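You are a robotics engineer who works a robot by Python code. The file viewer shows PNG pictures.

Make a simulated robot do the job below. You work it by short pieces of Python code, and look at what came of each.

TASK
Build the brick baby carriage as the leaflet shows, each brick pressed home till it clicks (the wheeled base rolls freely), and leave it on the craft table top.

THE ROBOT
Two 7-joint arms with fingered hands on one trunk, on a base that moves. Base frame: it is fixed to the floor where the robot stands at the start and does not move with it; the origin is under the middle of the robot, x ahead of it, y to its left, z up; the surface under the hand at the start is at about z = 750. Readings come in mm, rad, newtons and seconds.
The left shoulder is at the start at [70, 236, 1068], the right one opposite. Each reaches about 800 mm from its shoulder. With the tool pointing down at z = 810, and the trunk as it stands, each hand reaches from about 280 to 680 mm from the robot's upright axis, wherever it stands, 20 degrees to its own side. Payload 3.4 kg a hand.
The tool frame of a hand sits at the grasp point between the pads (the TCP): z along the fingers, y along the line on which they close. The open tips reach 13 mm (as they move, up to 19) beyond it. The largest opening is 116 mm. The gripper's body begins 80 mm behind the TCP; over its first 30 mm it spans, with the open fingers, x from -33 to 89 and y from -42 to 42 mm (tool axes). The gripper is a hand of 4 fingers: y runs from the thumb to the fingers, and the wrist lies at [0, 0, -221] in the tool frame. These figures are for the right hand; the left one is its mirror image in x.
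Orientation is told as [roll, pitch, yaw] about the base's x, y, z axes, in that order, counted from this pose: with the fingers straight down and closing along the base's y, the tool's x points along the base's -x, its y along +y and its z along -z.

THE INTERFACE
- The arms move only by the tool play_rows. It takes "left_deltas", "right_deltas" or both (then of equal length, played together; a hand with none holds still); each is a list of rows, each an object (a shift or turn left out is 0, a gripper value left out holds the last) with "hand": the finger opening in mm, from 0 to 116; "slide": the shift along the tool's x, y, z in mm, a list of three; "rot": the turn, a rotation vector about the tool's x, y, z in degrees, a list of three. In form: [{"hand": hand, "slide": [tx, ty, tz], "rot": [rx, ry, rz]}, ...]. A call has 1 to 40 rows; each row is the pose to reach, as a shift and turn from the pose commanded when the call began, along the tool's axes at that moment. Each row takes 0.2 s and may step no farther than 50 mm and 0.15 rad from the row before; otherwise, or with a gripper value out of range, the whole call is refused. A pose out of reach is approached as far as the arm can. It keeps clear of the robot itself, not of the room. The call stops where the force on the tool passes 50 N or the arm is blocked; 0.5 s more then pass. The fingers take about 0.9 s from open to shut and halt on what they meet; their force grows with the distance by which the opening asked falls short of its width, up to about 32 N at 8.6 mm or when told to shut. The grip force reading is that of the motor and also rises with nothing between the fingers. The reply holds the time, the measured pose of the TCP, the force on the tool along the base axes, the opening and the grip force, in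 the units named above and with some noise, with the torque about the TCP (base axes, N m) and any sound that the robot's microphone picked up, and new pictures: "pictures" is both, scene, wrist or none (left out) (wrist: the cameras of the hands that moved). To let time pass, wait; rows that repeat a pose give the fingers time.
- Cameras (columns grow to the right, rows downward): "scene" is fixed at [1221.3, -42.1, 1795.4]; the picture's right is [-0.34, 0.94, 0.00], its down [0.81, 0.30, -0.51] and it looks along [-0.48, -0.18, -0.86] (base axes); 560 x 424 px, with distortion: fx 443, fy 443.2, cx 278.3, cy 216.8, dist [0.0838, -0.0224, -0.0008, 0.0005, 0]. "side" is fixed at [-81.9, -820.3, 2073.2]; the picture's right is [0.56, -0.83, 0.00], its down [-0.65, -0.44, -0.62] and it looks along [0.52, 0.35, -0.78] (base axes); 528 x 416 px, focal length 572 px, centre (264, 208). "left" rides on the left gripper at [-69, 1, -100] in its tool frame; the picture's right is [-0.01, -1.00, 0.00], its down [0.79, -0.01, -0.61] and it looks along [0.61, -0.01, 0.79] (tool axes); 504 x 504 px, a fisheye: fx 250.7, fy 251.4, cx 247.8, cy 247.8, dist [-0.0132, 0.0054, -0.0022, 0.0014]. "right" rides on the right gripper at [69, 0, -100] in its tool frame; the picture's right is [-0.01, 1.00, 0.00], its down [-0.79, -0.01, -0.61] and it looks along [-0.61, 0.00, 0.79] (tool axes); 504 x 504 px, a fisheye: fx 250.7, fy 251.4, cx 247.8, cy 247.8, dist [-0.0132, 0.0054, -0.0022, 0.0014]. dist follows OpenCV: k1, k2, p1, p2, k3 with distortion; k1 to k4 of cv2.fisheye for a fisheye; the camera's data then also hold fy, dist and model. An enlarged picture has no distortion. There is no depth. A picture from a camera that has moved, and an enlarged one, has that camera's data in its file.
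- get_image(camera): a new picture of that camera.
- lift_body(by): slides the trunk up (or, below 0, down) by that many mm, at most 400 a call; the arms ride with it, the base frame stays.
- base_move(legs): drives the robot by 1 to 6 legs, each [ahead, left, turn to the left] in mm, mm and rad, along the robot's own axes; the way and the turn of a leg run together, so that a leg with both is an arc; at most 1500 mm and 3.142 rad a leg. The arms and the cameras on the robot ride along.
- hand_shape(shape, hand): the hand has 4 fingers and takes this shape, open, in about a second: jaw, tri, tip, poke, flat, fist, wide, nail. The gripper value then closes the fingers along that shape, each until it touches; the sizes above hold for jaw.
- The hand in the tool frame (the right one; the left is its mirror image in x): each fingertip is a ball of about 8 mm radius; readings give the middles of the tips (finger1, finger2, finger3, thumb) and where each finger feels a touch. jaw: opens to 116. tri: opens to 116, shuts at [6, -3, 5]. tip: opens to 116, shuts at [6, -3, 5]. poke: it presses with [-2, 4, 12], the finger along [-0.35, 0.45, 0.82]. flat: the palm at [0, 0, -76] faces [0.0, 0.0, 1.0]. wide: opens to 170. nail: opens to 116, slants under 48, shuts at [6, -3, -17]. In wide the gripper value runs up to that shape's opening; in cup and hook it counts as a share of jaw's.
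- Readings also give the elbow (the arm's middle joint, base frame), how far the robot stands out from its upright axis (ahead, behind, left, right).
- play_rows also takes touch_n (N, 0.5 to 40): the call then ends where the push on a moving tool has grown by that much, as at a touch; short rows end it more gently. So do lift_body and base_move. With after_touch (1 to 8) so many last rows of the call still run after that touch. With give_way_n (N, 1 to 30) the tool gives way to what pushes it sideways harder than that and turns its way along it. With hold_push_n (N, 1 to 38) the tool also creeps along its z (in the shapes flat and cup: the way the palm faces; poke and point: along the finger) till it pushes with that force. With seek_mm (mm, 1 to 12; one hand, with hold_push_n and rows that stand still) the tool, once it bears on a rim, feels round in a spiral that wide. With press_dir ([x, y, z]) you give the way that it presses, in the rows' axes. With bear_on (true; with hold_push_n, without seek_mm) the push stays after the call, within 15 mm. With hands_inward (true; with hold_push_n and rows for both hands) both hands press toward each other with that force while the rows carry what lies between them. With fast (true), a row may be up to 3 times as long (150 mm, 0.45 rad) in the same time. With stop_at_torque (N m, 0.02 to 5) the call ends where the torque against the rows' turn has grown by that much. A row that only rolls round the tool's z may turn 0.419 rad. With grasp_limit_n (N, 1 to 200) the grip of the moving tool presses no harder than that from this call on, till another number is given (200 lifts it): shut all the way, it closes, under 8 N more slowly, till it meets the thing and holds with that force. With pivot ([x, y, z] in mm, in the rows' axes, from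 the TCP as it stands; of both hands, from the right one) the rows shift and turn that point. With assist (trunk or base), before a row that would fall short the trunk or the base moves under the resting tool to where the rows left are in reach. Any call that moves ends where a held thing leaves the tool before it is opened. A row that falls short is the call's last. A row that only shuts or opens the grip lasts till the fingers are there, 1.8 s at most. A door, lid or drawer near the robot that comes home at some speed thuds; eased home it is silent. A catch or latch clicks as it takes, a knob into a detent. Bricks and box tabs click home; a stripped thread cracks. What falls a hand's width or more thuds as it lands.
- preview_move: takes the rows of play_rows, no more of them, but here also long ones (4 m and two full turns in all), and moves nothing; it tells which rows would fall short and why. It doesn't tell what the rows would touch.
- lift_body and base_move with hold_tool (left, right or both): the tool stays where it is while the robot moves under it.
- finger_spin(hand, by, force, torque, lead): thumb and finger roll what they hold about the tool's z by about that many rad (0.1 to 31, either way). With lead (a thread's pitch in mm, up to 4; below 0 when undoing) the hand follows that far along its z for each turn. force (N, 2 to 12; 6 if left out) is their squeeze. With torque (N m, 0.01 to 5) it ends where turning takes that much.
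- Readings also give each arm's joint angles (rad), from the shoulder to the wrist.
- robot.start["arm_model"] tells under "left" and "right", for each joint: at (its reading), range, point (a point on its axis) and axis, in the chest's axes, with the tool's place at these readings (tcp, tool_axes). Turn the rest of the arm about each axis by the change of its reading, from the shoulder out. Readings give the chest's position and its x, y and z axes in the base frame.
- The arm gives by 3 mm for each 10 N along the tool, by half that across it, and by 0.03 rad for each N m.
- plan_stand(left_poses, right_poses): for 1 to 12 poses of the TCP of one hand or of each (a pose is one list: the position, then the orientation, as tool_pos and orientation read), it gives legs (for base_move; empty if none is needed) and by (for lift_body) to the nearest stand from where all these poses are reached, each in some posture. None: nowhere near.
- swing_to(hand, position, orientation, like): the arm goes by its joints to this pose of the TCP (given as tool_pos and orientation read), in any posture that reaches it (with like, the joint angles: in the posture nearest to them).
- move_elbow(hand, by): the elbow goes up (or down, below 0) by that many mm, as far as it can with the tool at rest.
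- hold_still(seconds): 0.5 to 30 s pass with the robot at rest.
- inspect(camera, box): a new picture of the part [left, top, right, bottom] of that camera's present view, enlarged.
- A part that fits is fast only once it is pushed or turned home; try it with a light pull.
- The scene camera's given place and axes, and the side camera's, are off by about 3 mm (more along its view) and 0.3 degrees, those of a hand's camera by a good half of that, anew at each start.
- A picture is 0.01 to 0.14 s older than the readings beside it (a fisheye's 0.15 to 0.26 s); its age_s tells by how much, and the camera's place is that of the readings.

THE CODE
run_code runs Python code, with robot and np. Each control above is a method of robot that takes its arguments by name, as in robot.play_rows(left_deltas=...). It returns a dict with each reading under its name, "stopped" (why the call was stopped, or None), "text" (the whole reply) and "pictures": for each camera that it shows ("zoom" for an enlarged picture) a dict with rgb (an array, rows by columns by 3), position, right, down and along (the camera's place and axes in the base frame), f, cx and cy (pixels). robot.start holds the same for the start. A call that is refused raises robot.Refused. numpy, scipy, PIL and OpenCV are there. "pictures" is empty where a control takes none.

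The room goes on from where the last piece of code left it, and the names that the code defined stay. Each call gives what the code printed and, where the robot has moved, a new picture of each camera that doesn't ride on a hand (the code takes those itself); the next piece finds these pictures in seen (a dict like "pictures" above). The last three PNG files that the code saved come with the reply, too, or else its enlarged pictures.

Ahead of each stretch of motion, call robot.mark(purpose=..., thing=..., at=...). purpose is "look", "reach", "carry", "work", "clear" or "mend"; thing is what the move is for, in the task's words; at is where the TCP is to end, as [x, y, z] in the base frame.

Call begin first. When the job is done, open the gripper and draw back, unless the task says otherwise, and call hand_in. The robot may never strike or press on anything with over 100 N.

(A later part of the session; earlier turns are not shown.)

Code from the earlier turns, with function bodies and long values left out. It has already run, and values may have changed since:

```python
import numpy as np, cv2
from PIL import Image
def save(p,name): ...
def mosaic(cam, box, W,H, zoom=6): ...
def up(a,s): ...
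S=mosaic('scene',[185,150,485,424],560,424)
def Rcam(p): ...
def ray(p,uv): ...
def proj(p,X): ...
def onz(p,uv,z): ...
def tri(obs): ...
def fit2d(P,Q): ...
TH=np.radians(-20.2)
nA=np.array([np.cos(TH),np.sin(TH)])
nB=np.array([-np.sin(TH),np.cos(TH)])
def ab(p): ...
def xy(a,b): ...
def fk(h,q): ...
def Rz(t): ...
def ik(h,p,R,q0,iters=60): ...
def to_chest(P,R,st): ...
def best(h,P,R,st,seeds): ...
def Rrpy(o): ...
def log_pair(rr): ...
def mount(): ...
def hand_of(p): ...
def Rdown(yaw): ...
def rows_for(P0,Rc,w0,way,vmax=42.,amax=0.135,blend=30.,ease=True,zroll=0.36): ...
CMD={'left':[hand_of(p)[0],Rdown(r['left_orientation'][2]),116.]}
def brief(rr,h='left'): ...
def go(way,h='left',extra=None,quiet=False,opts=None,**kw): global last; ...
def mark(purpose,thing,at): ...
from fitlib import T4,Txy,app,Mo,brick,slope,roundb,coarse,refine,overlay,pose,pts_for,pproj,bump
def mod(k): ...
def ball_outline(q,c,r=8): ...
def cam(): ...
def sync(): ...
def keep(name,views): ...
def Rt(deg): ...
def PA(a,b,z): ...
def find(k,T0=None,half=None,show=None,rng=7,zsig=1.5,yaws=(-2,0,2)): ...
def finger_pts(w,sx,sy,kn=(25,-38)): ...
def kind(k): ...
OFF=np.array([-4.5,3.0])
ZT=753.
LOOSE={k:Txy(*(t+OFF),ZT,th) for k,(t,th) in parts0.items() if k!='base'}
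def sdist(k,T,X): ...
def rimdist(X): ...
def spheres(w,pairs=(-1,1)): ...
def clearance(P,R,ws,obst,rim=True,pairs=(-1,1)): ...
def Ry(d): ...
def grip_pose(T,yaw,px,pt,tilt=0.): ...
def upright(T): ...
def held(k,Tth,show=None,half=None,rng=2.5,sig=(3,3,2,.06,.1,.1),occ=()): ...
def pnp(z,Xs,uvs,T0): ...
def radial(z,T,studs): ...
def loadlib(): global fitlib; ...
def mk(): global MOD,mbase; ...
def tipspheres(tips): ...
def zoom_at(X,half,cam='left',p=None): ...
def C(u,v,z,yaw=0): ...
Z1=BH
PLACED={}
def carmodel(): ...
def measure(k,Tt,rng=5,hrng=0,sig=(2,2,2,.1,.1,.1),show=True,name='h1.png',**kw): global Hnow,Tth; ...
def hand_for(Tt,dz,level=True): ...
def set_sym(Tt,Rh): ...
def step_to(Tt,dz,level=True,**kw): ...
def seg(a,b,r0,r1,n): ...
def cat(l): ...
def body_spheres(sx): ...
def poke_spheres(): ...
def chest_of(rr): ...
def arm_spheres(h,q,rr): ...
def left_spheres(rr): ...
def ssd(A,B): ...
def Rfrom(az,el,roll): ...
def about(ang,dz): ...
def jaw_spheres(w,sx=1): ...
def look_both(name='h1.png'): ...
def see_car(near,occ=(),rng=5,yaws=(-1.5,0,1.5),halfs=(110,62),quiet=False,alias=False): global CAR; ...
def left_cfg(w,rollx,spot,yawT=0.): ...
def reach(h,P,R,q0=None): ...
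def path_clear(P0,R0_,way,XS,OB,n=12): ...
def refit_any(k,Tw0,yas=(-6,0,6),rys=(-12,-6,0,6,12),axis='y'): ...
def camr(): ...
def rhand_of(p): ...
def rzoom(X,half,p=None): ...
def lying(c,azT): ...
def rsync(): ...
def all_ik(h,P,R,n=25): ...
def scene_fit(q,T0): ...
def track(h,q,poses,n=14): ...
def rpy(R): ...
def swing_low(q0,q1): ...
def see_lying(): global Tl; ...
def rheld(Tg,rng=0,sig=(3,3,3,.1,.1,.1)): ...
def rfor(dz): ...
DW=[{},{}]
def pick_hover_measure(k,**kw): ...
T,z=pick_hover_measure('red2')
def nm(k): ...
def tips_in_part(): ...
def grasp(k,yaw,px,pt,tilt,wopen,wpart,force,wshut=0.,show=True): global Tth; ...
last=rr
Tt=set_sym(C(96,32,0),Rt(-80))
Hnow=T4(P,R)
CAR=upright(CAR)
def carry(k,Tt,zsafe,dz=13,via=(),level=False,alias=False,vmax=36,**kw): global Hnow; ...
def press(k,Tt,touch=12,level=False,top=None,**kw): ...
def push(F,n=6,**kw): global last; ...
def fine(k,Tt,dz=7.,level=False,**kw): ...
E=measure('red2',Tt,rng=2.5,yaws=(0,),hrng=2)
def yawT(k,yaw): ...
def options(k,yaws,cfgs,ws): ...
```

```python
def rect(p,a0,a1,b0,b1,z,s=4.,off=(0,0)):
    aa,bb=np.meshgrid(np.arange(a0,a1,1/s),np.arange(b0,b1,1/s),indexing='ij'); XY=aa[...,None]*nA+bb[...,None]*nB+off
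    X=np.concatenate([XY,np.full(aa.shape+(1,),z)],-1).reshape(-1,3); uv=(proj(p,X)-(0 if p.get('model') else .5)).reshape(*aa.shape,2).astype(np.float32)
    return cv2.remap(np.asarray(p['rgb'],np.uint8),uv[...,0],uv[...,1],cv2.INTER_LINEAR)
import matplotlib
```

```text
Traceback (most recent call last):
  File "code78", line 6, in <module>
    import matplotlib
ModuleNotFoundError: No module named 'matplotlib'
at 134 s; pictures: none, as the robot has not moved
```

```python
cN=PA(500,-72,760)
z1=zoom_at(cN,46,cam='scene'); z2=zoom_at(cN,44,cam='side'); z3=zoom_at(PA(520,-60,760),60,cam='right')
Image.fromarray(np.hstack([np.asarray(up(z1['rgb'],1).resize((666,504))),np.asarray(up(z2['rgb'],1).resize((640,504))),z3['rgb']])).save('h1.png')
def prof(p,axis,c0,c1,o0,o1,z):
    im=rect(p,c0,c1,o0,o1,z,4.) if axis=='a' else rect(p,o0,o1,c0,c1,z,4.).transpose(1,0,2)
    v=np.median(np.log(im.astype(float)+10),axis=1); g=np.linalg.norm(np.gradient(cv2.GaussianBlur(v,(1,0),0,sigmaY=1.5),axis=0),axis=1)
    i=[j for j in range(2,len(g)-2) if g[j]>g[j-1] and g[j]>=g[j+1] and g[j]>0.008]
    return [(round(c0+j/4,1),round(float(g[j]),3)) for j in i]
for nme,p in (('scene',S),('side',T)) if False else (('scene',S),):
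    print('near',prof(p,'a',470,530,230,300,753)); print('far',prof(p,'a',925,1000,100,250,753))
    print('right',prof(p,'b',-115,-45,600,720,753)); print('left',prof(p,'b',415,480,820,900,753))
```

```text
near [(470.8, 0.011), (473.5, 0.017), (475.2, 0.01), (476.8, 0.015), (479.0, 0.143), (485.2, 0.06), (489.2, 0.028), (493.2, 0.015), (495.2, 0.028), (497.2, 0.024), (500.2, 0.014), (502.2, 0.012), (504.2, 0.008)]
far [(933.2, 0.011), (936.8, 0.011), (950.8, 0.018), (953.2, 0.023), (957.2, 0.009), (958.5, 0.07), (964.0, 0.055), (967.5, 0.274), (968.8, 0.033), (972.5, 0.104), (974.5, 0.032), (977.0, 0.017), (980.5, 0.017), (981.2, 0.017), (992.5, 0.032), (994.2, 0.08), (995.8, 0.035), (996.8, 0.01), (998.5, 0.073)]
right [(-98.2, 0.017), (-91.5, 0.148), (-85.0, 0.039), (-83.2, 0.032), (-78.2, 0.015), (-74.8, 0.014), (-72.5, 0.016), (-67.8, 0.029)]
left [(440.0, 0.011), (441.8, 0.015), (446.2, 0.022), (449.2, 0.061), (450.2, 0.064), (453.2, 0.038), (456.2, 0.375), (457.5, 0.027), (459.8, 0.037), (461.5, 0.026), (462.5, 0.028), (478.5, 0.011)]
at 134 s; pictures: h1.png
```

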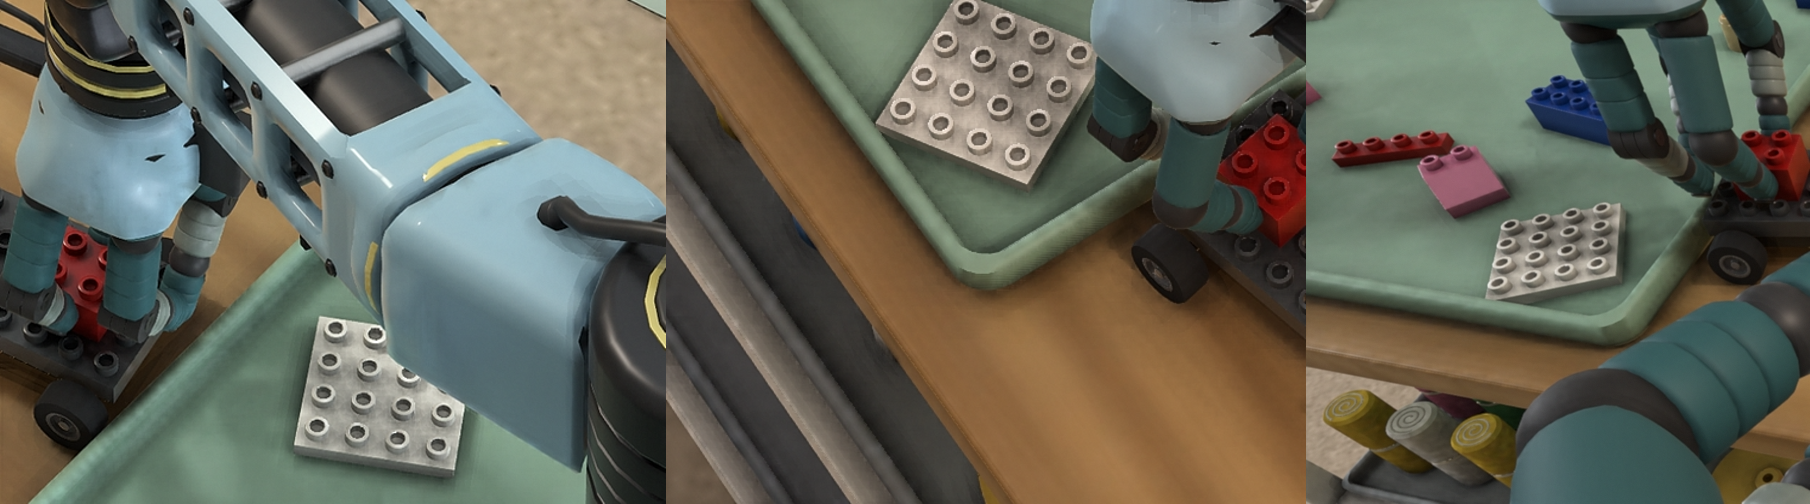

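```python
RIM=dict(a0=491.,a1=960.,b0=-81.,b1=449.5)
def rimdist(X):
    q=np.c_[X[:,:2]@nA,X[:,:2]@nB]-ab(OFF); h=X[:,2]-ZT; D=np.full(len(X),99.)
    poly=np.array([(-4.5,0),(0,9.5),(6,9.5),(8,-5)])
    for o in (RIM['a0']-q[:,0],q[:,0]-RIM['a1'],RIM['b0']-q[:,1],q[:,1]-RIM['b1']):
        p_=np.c_[o,h]; d=np.full(len(X),99.); ins=np.ones(len(X),bool)
        for i in range(4):
            a_,b_=poly[i],poly[(i+1)%4]; e=b_-a_; t=np.clip((p_-a_)@e/(e@e),0,1); d=np.minimum(d,np.linalg.norm(p_-a_-t[:,None]*e,axis=1)); ins&=(e[0]*(p_[:,1]-a_[1])-e[1]*(p_[:,0]-a_[0]))<0
        D=np.minimum(D,np.where(ins,-d,d))
    return D
def spheres(w,pairs=(-1,1)):
    X=[];r=[]
    for sx in pairs:
        for sy in (-1,1):
            t,k,b=finger_pts(w,sx,sy,kn=(np.interp(w,[0,48,116],[32,25,6]),np.interp(w,[0,48,116],[-32,-38,-44])))
            for s in np.linspace(0,1,8): X.append(t+(k-t)*s); r.append(8+2.5*min(1,s*1.5))
            for s in np.linspace(0.25,1,4): X.append(k+(b-k)*s); r.append(11.5)
            X.append(t+[0,sy*4.5,5.2]); r.append(3.5)
    return np.array(X),np.array(r)
def opt2(k,yaws,px,z_,ws,shifts,tilts=(0,)):
    ob={n:T for n,T in LOOSE.items() if n!=k}
    for yaw in yaws:
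        ex=np.r_[np.cos(np.radians(yaw)),np.sin(np.radians(yaw)),0]; o=[]
        for tl in tilts:
            for s in shifts:
                c=clearance(*grip_pose(LOOSE[k],yaw,px,ex*s+[0,0,z_],tl),ws,ob); o.append(f"t{tl} s{s}: {float(c[0])} {c[1]}")
        print(k,'yaw',yaw,'table',yawT(k,yaw),' | '.join(o))
for k in ('wpN','wpF'): opt2(k,(0,90),0,8.5,(70,),(-8,-4,0,4,8))
for k in ('blueC','blueD'):
    opt2(k,(0,),0,14,(40,24),(-7,0,7))
    opt2(k,(90,270),-19,14,(72,56,30,0),(0,),(0,15,30))
```

```text
wpN yaw 0 table 30 t0 s-8: -5.2 rim | t0 s-4: -2.1 rim | t0 s0: 1.0 rim | t0 s4: 4.2 rim | t0 s8: 7.3 rim
wpN yaw 90 table 120 t0 s-8: -4.6 rim | t0 s-4: -6.4 rim | t0 s0: -8.0 rim | t0 s4: -8.8 rim | t0 s8: -9.0 rim
wpF yaw 0 table 28 t0 s-8: -2.0 rim | t0 s-4: -3.6 rim | t0 s0: -5.3 rim | t0 s4: -7.0 rim | t0 s8: -7.5 rim
wpF yaw 90 table 118 t0 s-8: -5.1 win2A | t0 s-4: -7.3 win2A | t0 s0: -8.6 win2A | t0 s4: -8.1 win2A | t0 s8: -6.1 win2A
blueC yaw 0 table 48 t0 s-7: 6.0 win2B | t0 s0: 0.5 win2B | t0 s7: -4.0 win2B
blueC yaw 90 table 138 t0 s0: -6.9 blueB | t15 s0: -2.6 blueB | t30 s0: 6.7 blueB
blueC yaw 270 table -42 t0 s0: -4.2 rim | t15 s0: 4.9 win2B | t30 s0: 8.6 win2B
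blueD yaw 0 table 65 t0 s-7: -4.2 rim | t0 s0: -3.7 rim | t0 s7: -4.2 rim
blueD yaw 90 table 155 t0 s0: -3.5 rim | t15 s0: 5.0 rim | t30 s0: 4.2 rim
blueD yaw 270 table -25 t0 s0: 5.5 rim | t15 s0: 5.5 rim | t30 s0: 4.8 rim
at 134 s; pictures: none, as the robot has not moved
```

```python
def release(k,wopen,unload=3.,up_=26.,steps=None):
    """open while the push comes off, then the rise is left to the next path"""
    global last
    P,R=sync(); mark('clear',nm(k),P+[0,0,up_])
    dz=lambda h:[float(v) for v in R.T@np.array([0,0,h])]
    ws=steps or [wopen]
    rr=robot.play_rows(left_deltas=[dict(slide=dz(unload*.7))]+[dict(slide=dz(unload),hand=float(w)) for w in ws]+[dict(slide=dz(unload),hand=float(wopen))]); last=rr
    CMD['left']=[P+[0,0,unload],R,float(wopen)]
    print('released',rr['left_force'],rr['left_gripper_width'],rr.get('left_touch'),[l for l in rr['text'].split('\n') if 'heard' in l or 'stopped' in l])
def to_hover(k,yaw,px,pt,tilt,wopen,zsafe=835,hz=32,rise=28,via=(),**kw):
    P,R=CMD['left'][:2]; G,RG=grip_pose(LOOSE[k],yaw,px,pt,tilt)
    way=[(P+[0,0,rise],R,CMD['left'][2])]+list(via)+[(np.r_[G[:2],max(zsafe,G[2]+hz+12)],RG,wopen),(G+[0,0,hz],RG,wopen)]
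    t=robot.preview_move(left_deltas=rows_for(*CMD['left'],way,blend=14))['text'].split('\n')[0]
    if not t.startswith('every') and not kw.get('assist'): print(t); return None
    mark('reach',nm(k),G)
    return go(way,extra=DW,opts=dict(blend=14),**kw)
release('red2',44)
rr=to_hover('wpN',0,0,[4,0,8.5],0,100.,hz=36)
rr=robot.hand_shape(shape='jaw',hand='left'); last=rr; CMD['left'][2]=116.
T,z=pick_hover_measure('wpN')
im=rect(cam(),470,610,-90,50,762.5,3.6)
for a_ in (RIM['a0']+ab(OFF)[0],): im[int((a_-470)*3.6),::4]=(255,255,0)
im[::4,int((RIM['b0']+ab(OFF)[1]+90)*3.6)]=(255,255,0)
Image.fromarray(np.hstack([overlay(z,[(mod('wp'),T)],s=1),im[:504,:504]])).save('h1.png')
opt2('wpN',(0,),0,8.5,(72,),(0,4,8))
```

```text
released [-1.0, 0.0, 1.6] 47.2 [[-18.2, 34.9, 10.8], None, None, [-18.2, -28.5, 10.6]] []
stopped=None | clock=139.8 | tool_pos=[500.8, -197.7, 794.6] | orientation=[0.011, -0.003, 0.175] | force=[-0.8, 0.4, -0.5] | wrist_torque=[0.0, 0.0, 0.0] | gripper_width=101.7 | grasp_force=0.0 | fingertips=[[-18.3, 58.0, 5.0], [18.7, 57.4, 5.4], [19.5, -57.5, 4.6], [-18.2, -58.1, 5.0]]
   >> left_mean force: [0.01, -0.49, -0.82] / right_mean force: [0.14, -0.02, 0.18] / left joints allow a turn about the tool's z of: [4.014, -1.92]
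   rows 19 cam-hand [ 498.21 -199.18  794.05] off cmd [-2.13 -2.25 -8.45] rot(deg) [ 0.76 -0.07  0.31] q [1.628, 1.112, -1.803, 2.328, -1.672, 1.429, 1.04] chest z 1063.9
wpN [ 498.2  -200.72  753.87   -0.08    0.05    9.38] inl 0.94 sd [0.06 0.03 0.11] shift [ 1.8  -3.12  0.87]
wpN yaw 0 table 30 t0 s0: 3.6 rim | t0 s4: 6.7 rim | t0 s8: 8.5 rim
at 141 s; pictures: scene, side, h1.png
```

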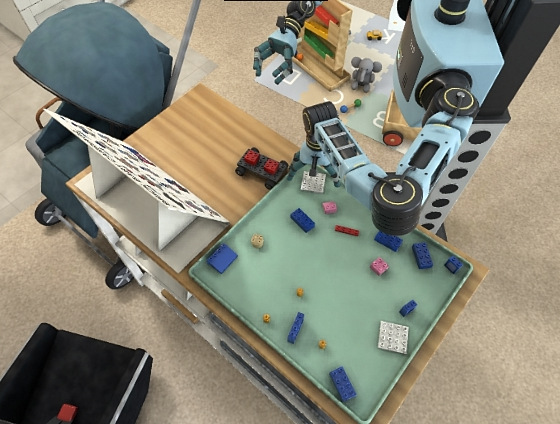

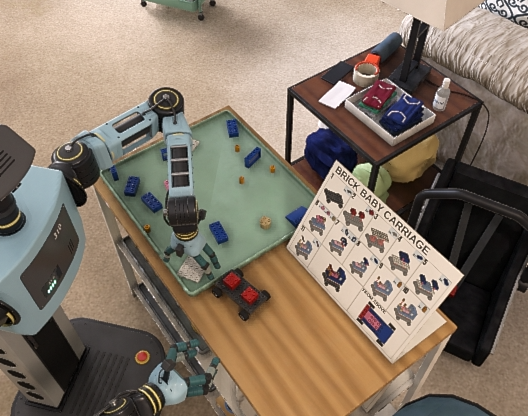

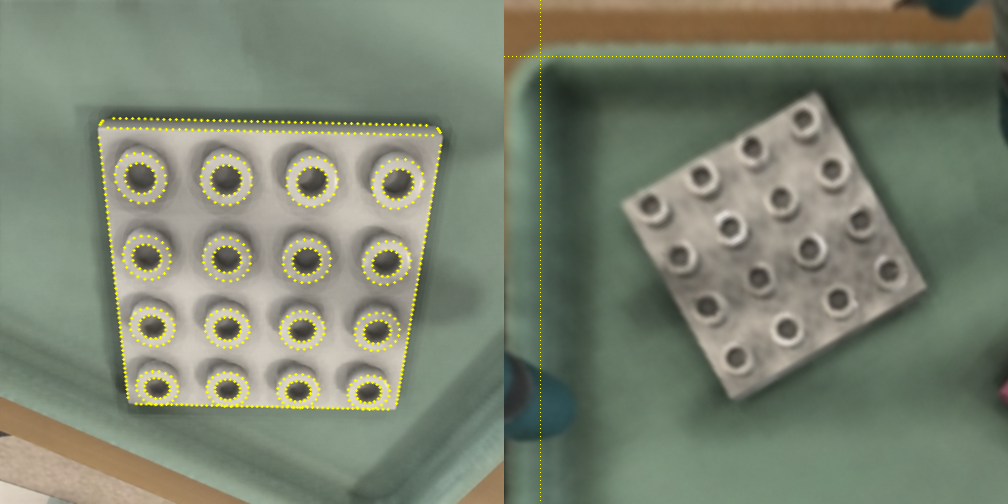

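```python
CMD['left'][2]=116.
G,RG=grip_pose(T,0,0,[2,0,8.5]); mark('reach',nm('wpN'),G)
rr=go([(G+[0,0,16],RG,78.),(G+[0,0,7],RG,74.)],extra=[{}],opts=dict(vmax=8,blend=4),quiet=True)
T,z=pick_hover_measure('wpN',rng=3,yaws=(0,1)); P,R=CMD['left'][:2]; G,RG=grip_pose(T,0,0,[2,0,8.5]); print('left to go',G-P)
rr=go([(G+[0,0,4],RG,None),(G-[0,0,5],RG,None)],opts=dict(vmax=1.5,blend=0,ease=False),touch_n=3)
P,R=hand_of(cam()); T2,z=find('wpN',T0=T,zsig=4,rng=3,yaws=(0,1)); Tth=np.linalg.inv(T4(P,R))@T2; print('tips in part',tips_in_part().round(1).tolist())
Image.fromarray(zoom_at(T2[:3,3]+[0,0,8],125)['rgb']).save('h1.png')
```

```text
wpN [ 497.58 -200.35  753.77   -0.14    0.06    9.29] inl 0.92 sd [0.07 0.03 0.1 ] shift [-0.62  0.36 -0.1 ]
left to go [ 0.19  0.19 -7.63]
stopped=None | clock=144.4 | tool_pos=[502.0, -197.8, 768.7] | orientation=[0.001, -0.002, 0.165] | force=[0.1, -0.4, 5.9] | wrist_torque=[0.11, 0.0, 0.01] | gripper_width=73.8 | grasp_force=0.0 | fingertips=[[-19.3, 44.8, 5.1], [18.5, 45.0, 4.4], [19.0, -45.2, 4.1], [-18.1, -45.8, 5.6]]
   >> left joints allow a turn about the tool's z of: [4.014, -1.92]
   rows 9 cam-hand [ 499.8  -200.23  767.16] off cmd [ 0.25 -0.2   4.89] rot(deg) [ 0.06 -0.02  0.1 ] q [1.567, 1.105, -1.838, 2.306, -1.759, 1.372, 1.028] chest z 1063.2
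wpN [ 497.52 -200.5   753.27   -0.06    0.03    9.39] inl 0.92 sd [0.07 0.03 0.09] shift [-0.06 -0.15 -0.5 ]
tips in part [[21.6, 44.7, 8.9], [-16.2, 44.9, 9.6], [-16.7, -45.3, 9.7], [20.4, -45.9, 8.2]]
at 144 s; pictures: scene, side, h1.png
```

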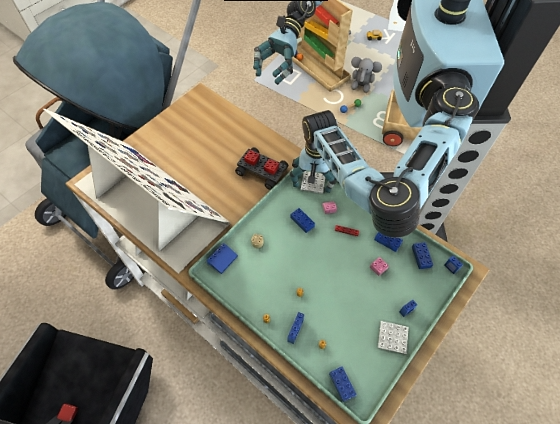

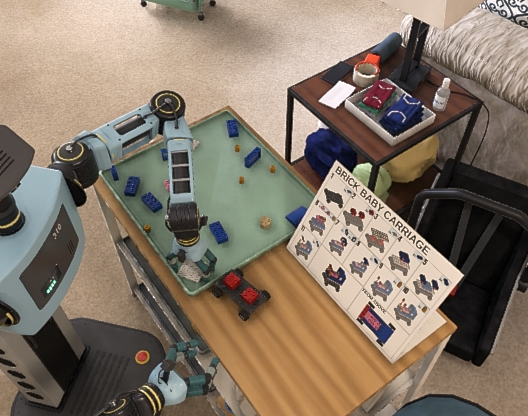

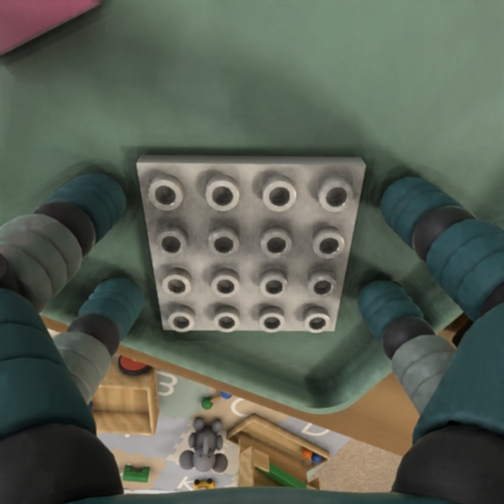

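```python
rr=robot.play_rows(left_deltas=[dict(hand=66.,slide=[0,0,-0.8]),dict(hand=60.,slide=[0,0,-0.8]),dict(hand=54.,slide=[0,0,-0.8]),dict(slide=[0,0,-0.8]),dict(slide=[0,0,-0.8])],grasp_limit_n=6); last=rr; brief(rr); CMD['left'][2]=54.
Tth,Tw,z=held('wpN',Tth,rng=2); print('tips in part',tips_in_part().round(1).tolist())
Image.fromarray(zoom_at(Tw[:3,3]+[0,0,8],105)['rgb']).save('h1.png')
```

```text
stopped=None | clock=146.3 | tool_pos=[501.7, -199.3, 771.7] | orientation=[-0.007, -0.007, 0.168] | force=[1.4, -0.1, 11.6] | wrist_torque=[0.08, -0.1, 0.06] | gripper_width=44.4 | grasp_force=1.0 | fingertips=[[-19.0, 29.4, 4.4], [18.3, 29.8, 4.1], [18.2, -29.1, 3.5], [-17.6, -30.1, 4.1]]
   >> left_mean force: [0.15, 0.32, 16.03] / left_touch: [-, [19.1, 30.2, 9.5], -, -] / right_mean force: [-0.14, 0.08, 0.08] / left joints allow a turn about the tool's z of: [4.014, -1.92]
held wpN world [ 497.49 -199.8   751.89    0.02    0.21    8.78] change in part axes [ 1.08 -0.88 -2.71  0.36  0.49 -0.8 ] inl 0.93 sd [0.09 0.04 0.13 0.21 0.15 0.09]
tips in part [[19.7, 30.5, 12.3], [-17.6, 30.4, 12.2], [-16.7, -28.5, 13.1], [19.1, -29.0, 12.8]]
at 146 s; pictures: scene, side, h1.png
```

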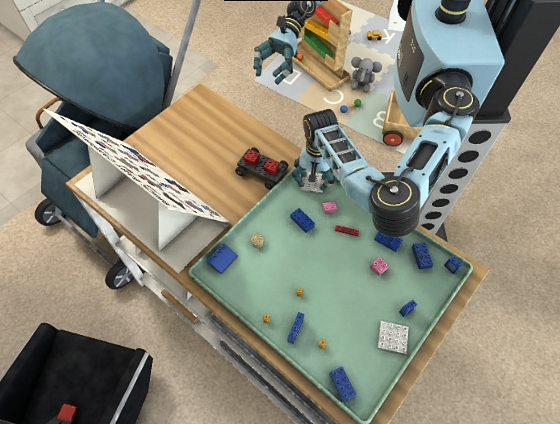

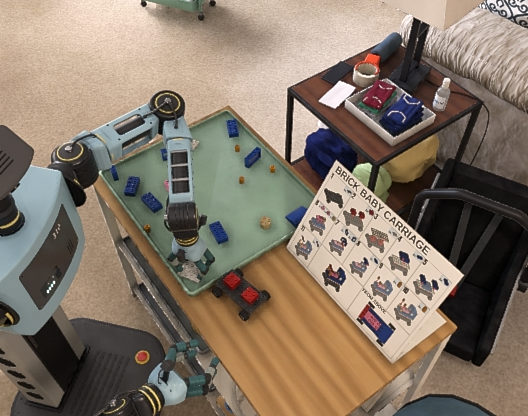

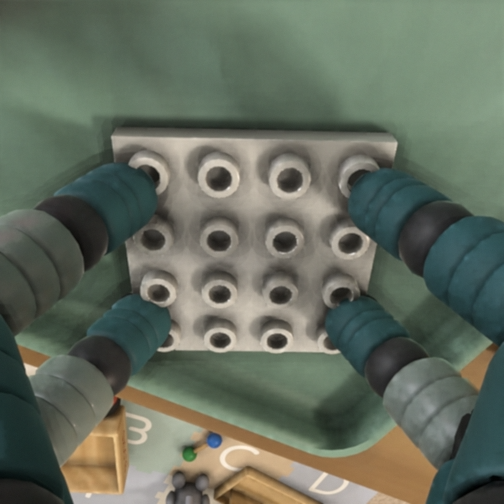

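```python
mark('mend',nm('wpN'),hand_of(cam())[0])
rr=robot.play_rows(left_deltas=[dict(slide=[0,0,-3.]),dict(slide=[0,0,-5.],hand=62.),dict(slide=[0,0,-5.],hand=70.),dict(slide=[0,0,-4.]),dict(slide=[0,0,-4.]),dict(slide=[0,0,-4.])]); last=rr; brief(rr); CMD['left'][2]=70.
def in_tool(k,T0):
    global Tth
    T2,z=find(k,T0=T0,zsig=4,rng=4,yaws=(-1,0,1)); LOOSE[k]=upright(T2); P,R=sync(); Tth=np.linalg.inv(T4(P,R))@T2; print('tips in part',tips_in_part().round(1).tolist()); return LOOSE[k],z
T,z=in_tool('wpN',LOOSE['wpN'])
G,RG=grip_pose(T,0,0,[2,0,8.6]); print('to go',G-CMD['left'][0])
rr=go([(G,RG,None)],extra=DW,opts=dict(vmax=1.5,ease=False))
T,z=in_tool('wpN',T)
Image.fromarray(zoom_at(T[:3,3]+[0,0,8],105)['rgb']).save('h1.png')
```

```text
stopped=None | clock=148.0 | tool_pos=[501.9, -199.1, 769.5] | orientation=[0.001, -0.002, 0.165] | force=[-0.5, -1.0, 0.6] | wrist_torque=[-0.02, 0.01, -0.05] | gripper_width=68.8 | grasp_force=0.1 | fingertips=[[-19.4, 42.0, 4.1], [19.1, 43.2, 4.8], [19.2, -43.4, 3.7], [-17.8, -42.2, 4.8]]
   >> left_mean force: [0.16, -0.07, 0.59] / right_mean force: [0.03, 0.18, 0.19] / left joints allow a turn about the tool's z of: [4.014, -1.92]
wpN [ 497.28 -200.15  753.41   -0.14    0.08    9.01] inl 0.92 sd [0.07 0.03 0.09] shift [-0.3   0.2  -0.36]
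tips in part [[21.1, 43.4, 10.4], [-17.4, 44.4, 9.6], [-17.0, -42.2, 10.5], [20.0, -40.8, 9.5]]
to go [ 0.23 -1.29 -0.75]
stopped=None | clock=148.9 | tool_pos=[502.5, -199.6, 769.3] | orientation=[0.002, 0.0, 0.158] | force=[0.5, 0.1, 2.4] | wrist_torque=[0.0, 0.06, 0.04] | gripper_width=68.7 | grasp_force=0.1 | fingertips=[[-19.4, 42.0, 4.1], [19.1, 43.2, 4.8], [19.2, -43.4, 3.7], [-17.8, -42.2, 4.8]]
   >> left_mean force: [-0.19, -0.29, 2.5] / right_mean force: [0.07, -0.05, -0.39] / left joints allow a turn about the tool's z of: [4.014, -1.92]
   rows 4 cam-hand [ 499.53 -200.35  767.05] off cmd [ 0.27 -0.52  0.04] rot(deg) [ 0.19  0.08 -0.06] q [1.566, 1.105, -1.834, 2.306, -1.754, 1.375, 1.021] chest z 1063.8
wpN [ 497.75 -200.96  753.     -0.07    0.07    8.85] inl 0.93 sd [0.07 0.03 0.09] shift [ 0.47 -0.81 -0.41]
tips in part [[21.2, 42.4, 10.2], [-17.3, 43.5, 9.4], [-17.3, -43.1, 10.1], [19.7, -41.8, 9.1]]
at 149 s; pictures: scene, side, h1.png
```

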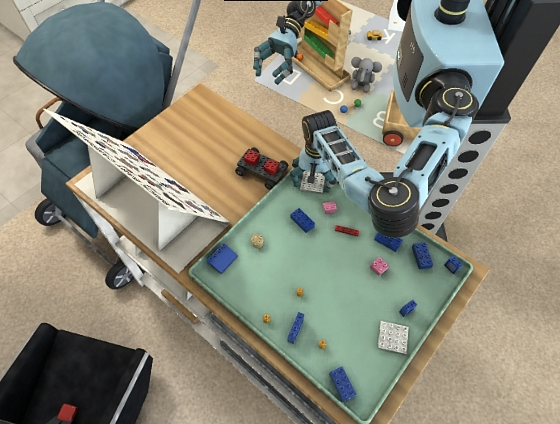

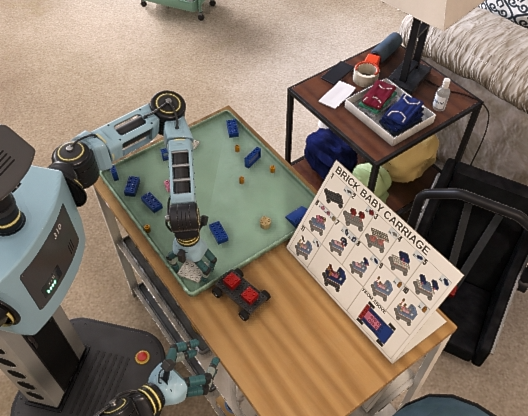

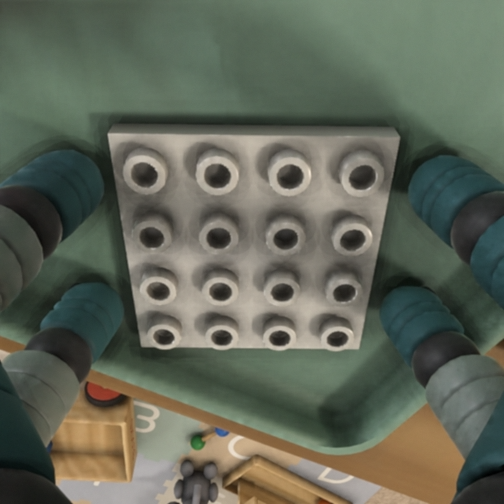

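```python
up_=[0,0,-0.6]
rr=robot.play_rows(left_deltas=[dict(hand=65.5,slide=up_),dict(hand=62.,slide=up_),dict(hand=58.5,slide=up_),dict(slide=up_),dict(slide=up_)],grasp_limit_n=5); last=rr; brief(rr); CMD['left'][2]=58.5
Tth,Tw,z=held('wpN',Tth,rng=2); print('tips in part',tips_in_part().round(1).tolist())
P,R=sync(); mark('carry',nm('wpN'),P+[0,0,8])
rr=go([(P+[0,0,8],R,None)],extra=DW,opts=dict(vmax=3,ease=False))
Tth2,Tw,z=held('wpN',Tth@Txy(0,0,-3),rng=2,sig=(3,3,6,.06,.1,.1)); 
Tth3,Tw3,z=held('wpN',Tth@Txy(0,0,-7),rng=2,sig=(3,3,6,.06,.1,.1))
Image.fromarray(zoom_at(Tw[:3,3]+[0,0,8],105)['rgb']).save('h1.png')
```

```text
stopped=None | clock=150.5 | tool_pos=[501.6, -199.8, 771.5] | orientation=[0.0, -0.002, 0.156] | force=[0.3, 0.7, 9.6] | wrist_torque=[-0.06, 0.01, -0.02] | gripper_width=55.5 | grasp_force=0.9 | fingertips=[[-18.3, 35.5, 3.8], [19.5, 35.9, 3.4], [19.2, -35.6, 3.8], [-17.9, -35.8, 3.9]]
   >> left_mean force: [0.52, 0.26, 10.32] / right_mean force: [0.21, 0.26, 0.1] / left joints allow a turn about the tool's z of: [4.014, -1.92]
held wpN world [ 496.52 -202.19  753.56   -0.11    0.18    7.95] change in part axes [ 0.07 -0.42 -3.19  0.16  0.15 -0.83] inl 0.93 sd [0.08 0.04 0.11 0.16 0.14 0.08]
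tips in part [[19.4, 36.6, 13.6], [-18.4, 36.4, 13.8], [-16.9, -35.1, 13.3], [20.2, -34.7, 13.3]]
stopped=stopped in row 5 (left hand): the held thing left the tool; the commanded pose is now the measured one | clock=151.8 | tool_pos=[501.4, -198.4, 776.9] | orientation=[0.002, -0.002, 0.156] | force=[-1.0, 0.5, 0.6] | wrist_torque=[-0.01, -0.03, 0.0] | gripper_width=58.0 | grasp_force=0.1 | fingertips=[[-19.4, 36.2, 4.9], [19.1, 36.9, 4.5], [18.9, -36.8, 3.4], [-18.1, -36.6, 3.7]]
   >> left_mean force: [-0.25, -0.2, 0.91] / right_mean force: [-0.45, 0.05, 0.2] / left joints allow a turn about the tool's z of: [4.014, -1.92] / stopped in row 5 (left hand): the held thing left the tool; the commanded pose is now the measured one
   rows 5 cam-hand [ 498.86 -200.58  774.03] off cmd [ 0.71  0.54 -4.77] rot(deg) [ 0.1   0.04 -0.05] q [1.578, 1.11, -1.82, 2.316, -1.737, 1.393, 1.019] chest z 1063.5
held wpN world [ 496.7  -202.42  751.84   -0.1     0.23    8.02] change in part axes [-0.61 -0.72 -1.95 -0.1   0.02  0.12] inl 0.93 sd [0.08 0.03 0.11 0.16 0.13 0.07]
held wpN world [ 496.71 -202.42  751.85   -0.1     0.22    8.02] change in part axes [-0.6  -0.72  2.06 -0.1   0.02  0.12] inl 0.93 sd [0.07 0.03 0.11 0.15 0.13 0.07]
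at 152 s; pictures: scene, side, h1.png
```

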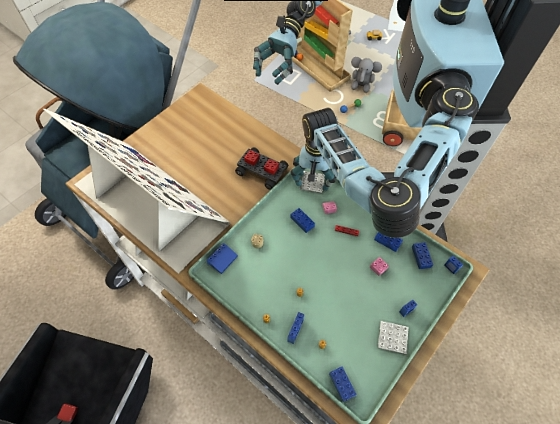

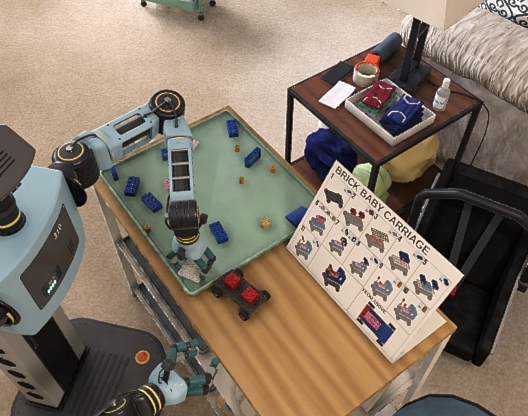

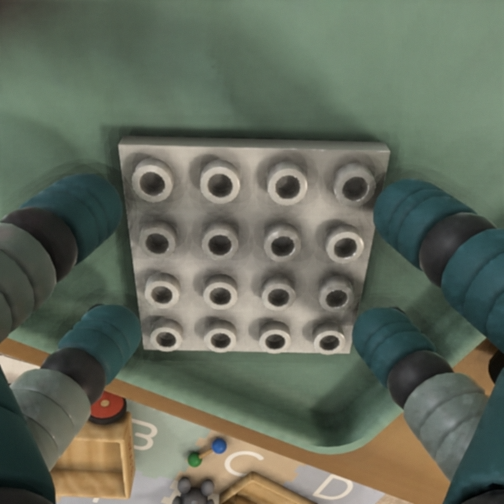

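```python
T,z=in_tool('wpN',upright(Tw)); CMD['left'][2]=58.5
G,RG=grip_pose(T,0,0,[0.5,0,8.2]); mark('mend',nm('wpN'),G)
P=CMD['left'][0]
rr=go([(np.r_[G[:2],P[2]],RG,70.),(G+[0,0,3],RG,70.),(G,RG,70.)],extra=DW,opts=dict(vmax=3,blend=0,ease=False))
T,z=in_tool('wpN',T)
rr=robot.play_rows(left_deltas=[dict(hand=30.),{},{},{}],grasp_limit_n=200); last=rr; brief(rr); CMD['left'][2]=30.
Tth,Tw,z=held('wpN',Tth,rng=3,sig=(3,3,6,.06,.1,.1)); print('tips in part',tips_in_part().round(1).tolist())
Image.fromarray(zoom_at(Tw[:3,3]+[0,0,8],105)['rgb']).save('h1.png')
```

```text
wpN [ 496.72 -202.4   751.88   -0.06    0.17    8.  ] inl 0.92 sd [0.07 0.03 0.11] shift [0.02 0.01 0.04]
tips in part [[21.2, 38.0, 17.4], [-17.3, 38.1, 17.7], [-16.1, -35.6, 18.6], [20.9, -34.8, 18.4]]
stopped=None | clock=153.3 | tool_pos=[501.2, -199.5, 769.0] | orientation=[0.004, -0.001, 0.139] | force=[0.8, 0.7, 5.9] | wrist_torque=[0.04, -0.02, -0.01] | gripper_width=68.7 | grasp_force=0.1 | fingertips=[[-19.3, 42.9, 5.3], [19.0, 42.5, 5.2], [19.5, -43.3, 3.8], [-18.2, -43.5, 3.6]]
   >> left_mean force: [0.41, 0.07, 3.93] / right_mean force: [-0.07, -0.06, 0.15] / left joints allow a turn about the tool's z of: [4.014, -1.92]
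   rows 6 cam-hand [ 498.07 -201.97  767.35] off cmd [0.86 0.36 2.27] rot(deg) [0.27 0.   0.  ] q [1.56, 1.096, -1.829, 2.3, -1.754, 1.379, 1.007] chest z 1063.6
wpN [ 497.24 -202.57  753.32   -0.08    0.05    8.06] inl 0.92 sd [0.07 0.03 0.09] shift [ 0.52 -0.17  1.44]
tips in part [[20.2, 43.4, 9.0], [-18.1, 43.0, 9.1], [-18.6, -42.8, 9.9], [19.1, -43.0, 10.2]]
stopped=None | clock=154.4 | tool_pos=[500.9, -200.5, 772.0] | orientation=[0.0, -0.003, 0.141] | force=[0.8, -1.0, 12.4] | wrist_torque=[0.13, 0.08, -0.02] | gripper_width=41.4 | grasp_force=31.9 | fingertips=[[-18.9, 28.5, 4.2], [19.0, 28.9, 6.1], [18.6, -28.4, 4.5], [-18.2, -28.2, 4.3]]
   >> left_mean force: [0.43, -0.08, 10.41] / left_touch: [[-19.3, 31.9, 12.7], [18.2, 31.5, 13.3], [19.2, -31.0, 12.5], [-19.0, -31.1, 12.7]] / right_mean force: [0.3, -0.2, -0.14] / left joints allow a turn about the tool's z of: [4.014, -1.92]
held wpN world [ 498.47 -200.87  751.87   -0.07    0.14    8.15] change in part axes [ 0.97  0.49 -3.54  0.21  0.27  0.05] inl 0.92 sd [0.09 0.04 0.13 0.22 0.16 0.09]
tips in part [[18.8, 28.5, 13.6], [-19.1, 29.0, 11.4], [-18.8, -28.3, 12.9], [18.0, -28.2, 13.3]]
at 154 s; pictures: scene, side, h1.png
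```

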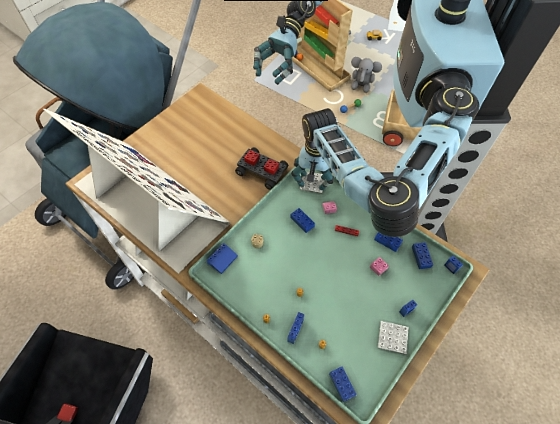

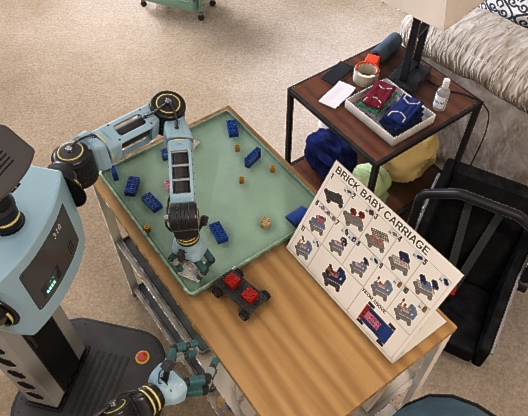

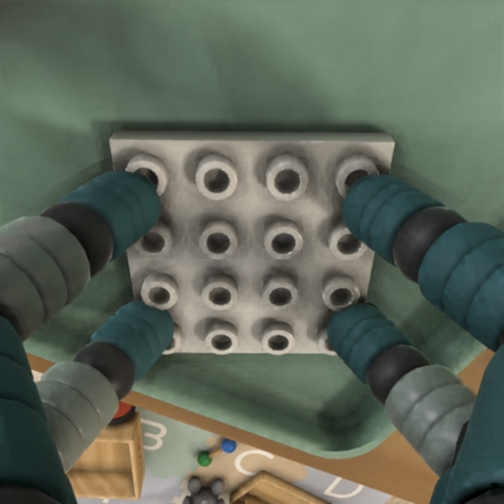

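```python
P,R=sync(); mark('carry',nm('wpN'),P+[0,0,12])
rr=go([(P+[0,0,15],R,None)],extra=DW,opts=dict(vmax=4,ease=False))
Tth,Tw,z=held('wpN',Tth,rng=3,sig=(3,3,6,.06,.1,.1)); print('tips in part',tips_in_part().round(1).tolist())
qs=zoom_at(Tw[:3,3]+[0,0,8],45,cam='right')
Image.fromarray(np.hstack([overlay(z,[(mod('wp'),Tw)],s=1),qs['rgb']])).save('h1.png')
```

```text
stopped=None | clock=155.7 | tool_pos=[500.4, -201.6, 782.6] | orientation=[0.0, -0.003, 0.141] | force=[0.1, -0.2, -0.4] | wrist_torque=[-0.01, -0.03, 0.02] | gripper_width=41.7 | grasp_force=31.9 | fingertips=[[-19.4, 29.7, 5.1], [19.0, 28.9, 6.1], [18.6, -28.4, 4.5], [-18.2, -28.2, 4.3]]
   >> left_mean force: [0.1, 0.11, 0.16] / left_touch: [[-18.5, 32.0, 12.6], [17.8, 32.6, 12.9], [18.9, -31.1, 13.2], [-19.1, -31.6, 13.1]] / right_mean force: [-0.1, -0.34, 0.55] / left joints allow a turn about the tool's z of: [4.014, -1.92]
   rows 6 cam-hand [ 497.29 -201.71  780.59] off cmd [-1.06 -0.87 -3.84] rot(deg) [ 0.01  0.13 -0.1 ] q [1.583, 1.103, -1.803, 2.316, -1.721, 1.407, 1.011] chest z 1063.8
held wpN world [ 497.43 -201.66  763.14   -0.07    0.19    8.02] change in part axes [ 0.07  0.07  0.11 -0.02 -0.08 -0.03] inl 0.9 sd [0.09 0.04 0.13 0.21 0.16 0.09]
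tips in part [[19.3, 29.6, 12.5], [-19.1, 28.9, 11.3], [-18.8, -28.4, 12.8], [18.0, -28.3, 13.2]]
at 156 s; pictures: scene, side, h1.png
```

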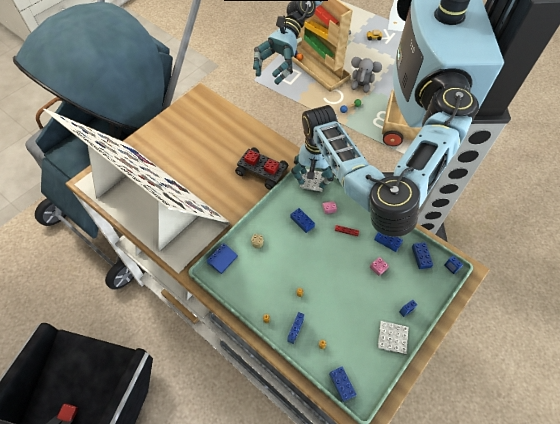

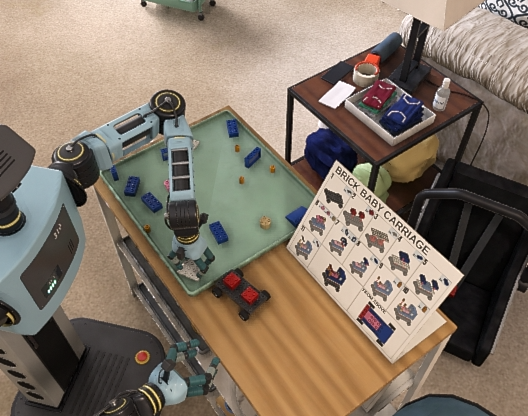

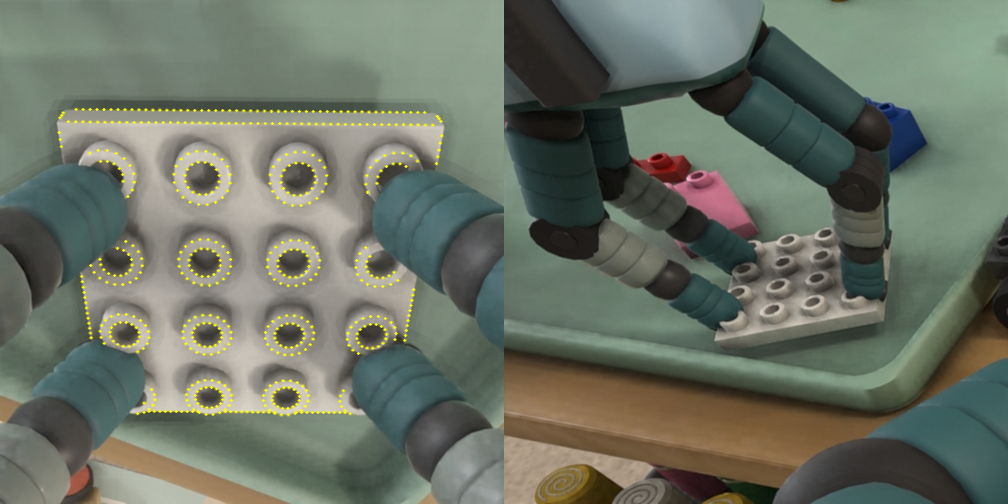

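```python
Hnow=T4(*hand_of(cam())); Tt=set_sym(C(32,32,Z1),Rt(100))
E=carry('wpN',Tt,822,dz=13,alias=True,vmax=30)
if E is not None: E=fine('wpN',Tt,dz=7)
```

```text
stopped=None | clock=158.7 | tool_pos=[506.8, -383.8, 831.4] | orientation=[-0.003, -0.004, 1.412] | force=[0.5, -0.6, 0.0] | wrist_torque=[0.02, 0.01, -0.01] | gripper_width=41.7 | grasp_force=31.9 | fingertips=[[-19.4, 29.7, 5.1], [19.0, 28.9, 6.1], [18.6, -28.4, 4.5], [-18.2, -28.2, 4.3]]
   >> left_mean force: [-0.24, -0.85, -0.62] / left_touch: [[-19.2, 32.4, 12.9], [18.3, 31.8, 12.6], [18.8, -30.5, 13.1], [-18.9, -30.9, 12.9]] / right_mean force: [-0.42, 0.36, -0.15] / left joints allow a turn about the tool's z of: [4.887, -1.047]
   rows 14 cam-hand [ 505.65 -384.83  828.26] off cmd [ 4.04 -1.74 -1.39] rot(deg) [ 0.01 -0.17  0.22] q [1.637, 0.585, -1.686, 1.513, -1.513, 1.499, 1.979] chest z 1061.6
held wpN world [ 505.78 -384.65  810.67   -0.31    0.03   80.9 ] change in part axes [ 0.04 -0.08 -0.13 -0.08 -0.13 -0.07] inl 0.83 sd [0.04 0.08 0.12 0.16 0.21 0.09]
car [ 507.85 -354.3   744.01   -0.11   -0.04   80.9 ] moved [-2.61 -1.94 -3.92] inl [0.68, 0.92, 0.62] n 616 sd [0.1  0.14 0.17]
ERR part vs place (x,y,z,rx,ry,rz) [ 1.76 -2.89 15.48 -0.19  0.07 -0.01]
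held wpN world [ 502.13 -385.19  804.14   -0.34    0.11   80.82] change in part axes [ 0.03  0.    0.06 -0.   -0.01  0.01] inl 0.84 sd [0.04 0.08 0.12 0.16 0.21 0.09]
car [ 508.84 -353.74  746.89   -0.09   -0.12   80.77] moved [ 0.72 -0.89  2.88] inl [0.93] n 529 sd [0.1  0.14 0.17]
ERR part vs place (x,y,z,rx,ry,rz) [-0.    1.49  6.12 -0.25  0.23  0.05]
at 160 s; pictures: scene, side, h1.png
```

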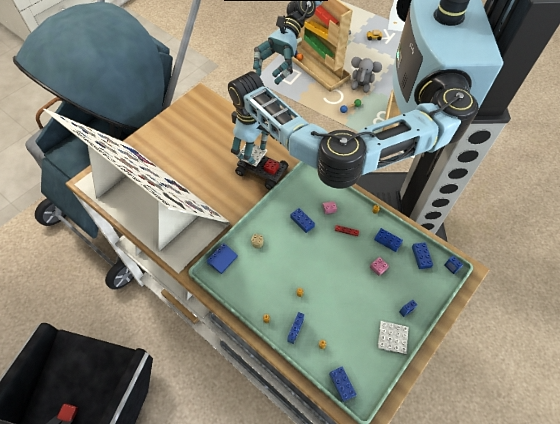

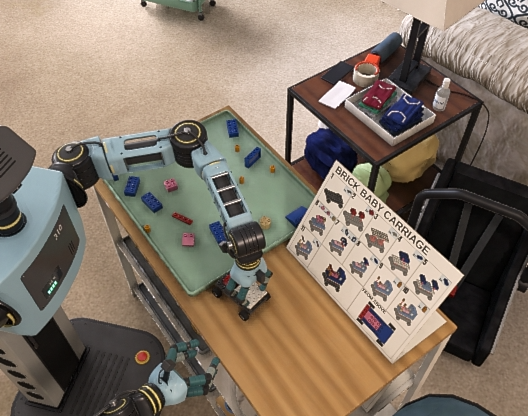

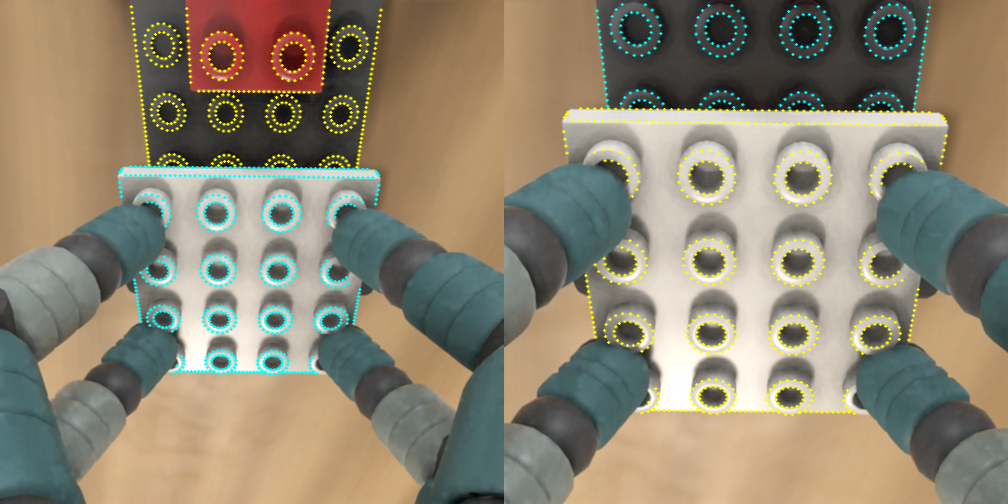

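```python
def seat(k,Tt,F=20,tol=0.8,maxit=2,touch=12,dz=6.2,level=False,E=None,**kw):
    E=np.linalg.inv(CAR@Tt)@Hnow@Tth
    for i in range(maxit):
        if np.abs(E[:2,3]).max()<tol and E[2,3]<9: break
        E=fine(k,Tt,dz=dz if E[2,3]<9 else dz+.8,show=False,level=level)
    if np.abs(E[:2,3]).max()>1.3: print('not aligned'); return False
    rr=press(k,Tt,touch=touch,top=min(5.4,E[2,3]-.5),level=level,**kw); ck='click' in rr['text']
    if not ck:
        if F: rr=push(F); ck='click' in rr['text']
    E=measure(k,Tt,rng=2.5,yaws=(0,),hrng=2); print('tips in part',tips_in_part().round(1).tolist(),'CLICK' if ck else 'no click')
    return ck
_held=held
def held(k,Tth,quiet=False,**kw):
    import io,contextlib
    with contextlib.redirect_stdout(io.StringIO()) as f: out=_held(k,Tth,**kw)
    s=f.getvalue(); print('held',s[s.index('change'):s.index(' sd')]); return out
ck=seat('wpN',Tt)
```

```text
held change in part axes [ 0.   -0.    0.    0.01 -0.03  0.  ] inl 0.83
car [ 508.89 -353.53  747.75   -0.1    -0.14   80.79] moved [ 0.21 -0.02  0.87] inl [0.93] n 525 sd [0.1  0.14 0.17]
ERR part vs place (x,y,z,rx,ry,rz) [ 0.07  1.09  5.67 -0.23  0.22  0.02]
held change in part axes [ 0.    0.    0.   -0.02  0.02  0.  ] inl 0.83
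car [ 508.91 -353.68  748.2     0.02   -0.24   80.77] moved [-0.14 -0.04  0.44] inl [0.92] n 542 sd [0.1  0.14 0.17]
ERR part vs place (x,y,z,rx,ry,rz) [-0.18 -0.34  6.1  -0.28  0.19 -0.04]
stopped=None | clock=163.1 | tool_pos=[504.1, -384.1, 818.1] | orientation=[-0.003, 0.002, 1.41] | force=[-0.8, 0.2, 10.0] | wrist_torque=[0.04, 0.03, 0.04] | gripper_width=41.7 | grasp_force=31.9 | fingertips=[[-19.4, 29.7, 5.1], [19.0, 28.9, 6.1], [18.6, -28.4, 4.5], [-18.2, -28.2, 4.3]]
   >> left_touch: [[-18.4, 32.3, 13.7], [17.9, 31.9, 12.6], [19.4, -31.8, 12.3], [-18.6, -31.4, 13.6]] / left joints allow a turn about the tool's z of: [4.887, -1.047] / heard: click
   rows 8 cam-hand [ 502.64 -386.59  815.83] off cmd [-1.   -0.9   4.04] rot(deg) [-0.28  0.01  0.05] q [1.614, 0.576, -1.695, 1.506, -1.532, 1.471, 1.981] chest z 1061.0
held change in part axes [ 0.03  0.04 -0.17 -0.35 -0.04  0.02] inl 0.87
car [ 507.83 -354.68  747.06   -0.02   -0.1    81.05] moved [-1.17  0.91 -1.13] inl [0.93] n 451 sd [0.11 0.15 0.18]
ERR part vs place (x,y,z,rx,ry,rz) [-0.13  0.09 -0.08 -0.62  0.28 -0.22]
tips in part [[19.2, 29.6, 12.9], [-19.2, 28.8, 11.9], [-18.9, -28.5, 12.9], [17.9, -28.3, 13.1]] CLICK
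at 163 s; pictures: scene, side, h1.png
```

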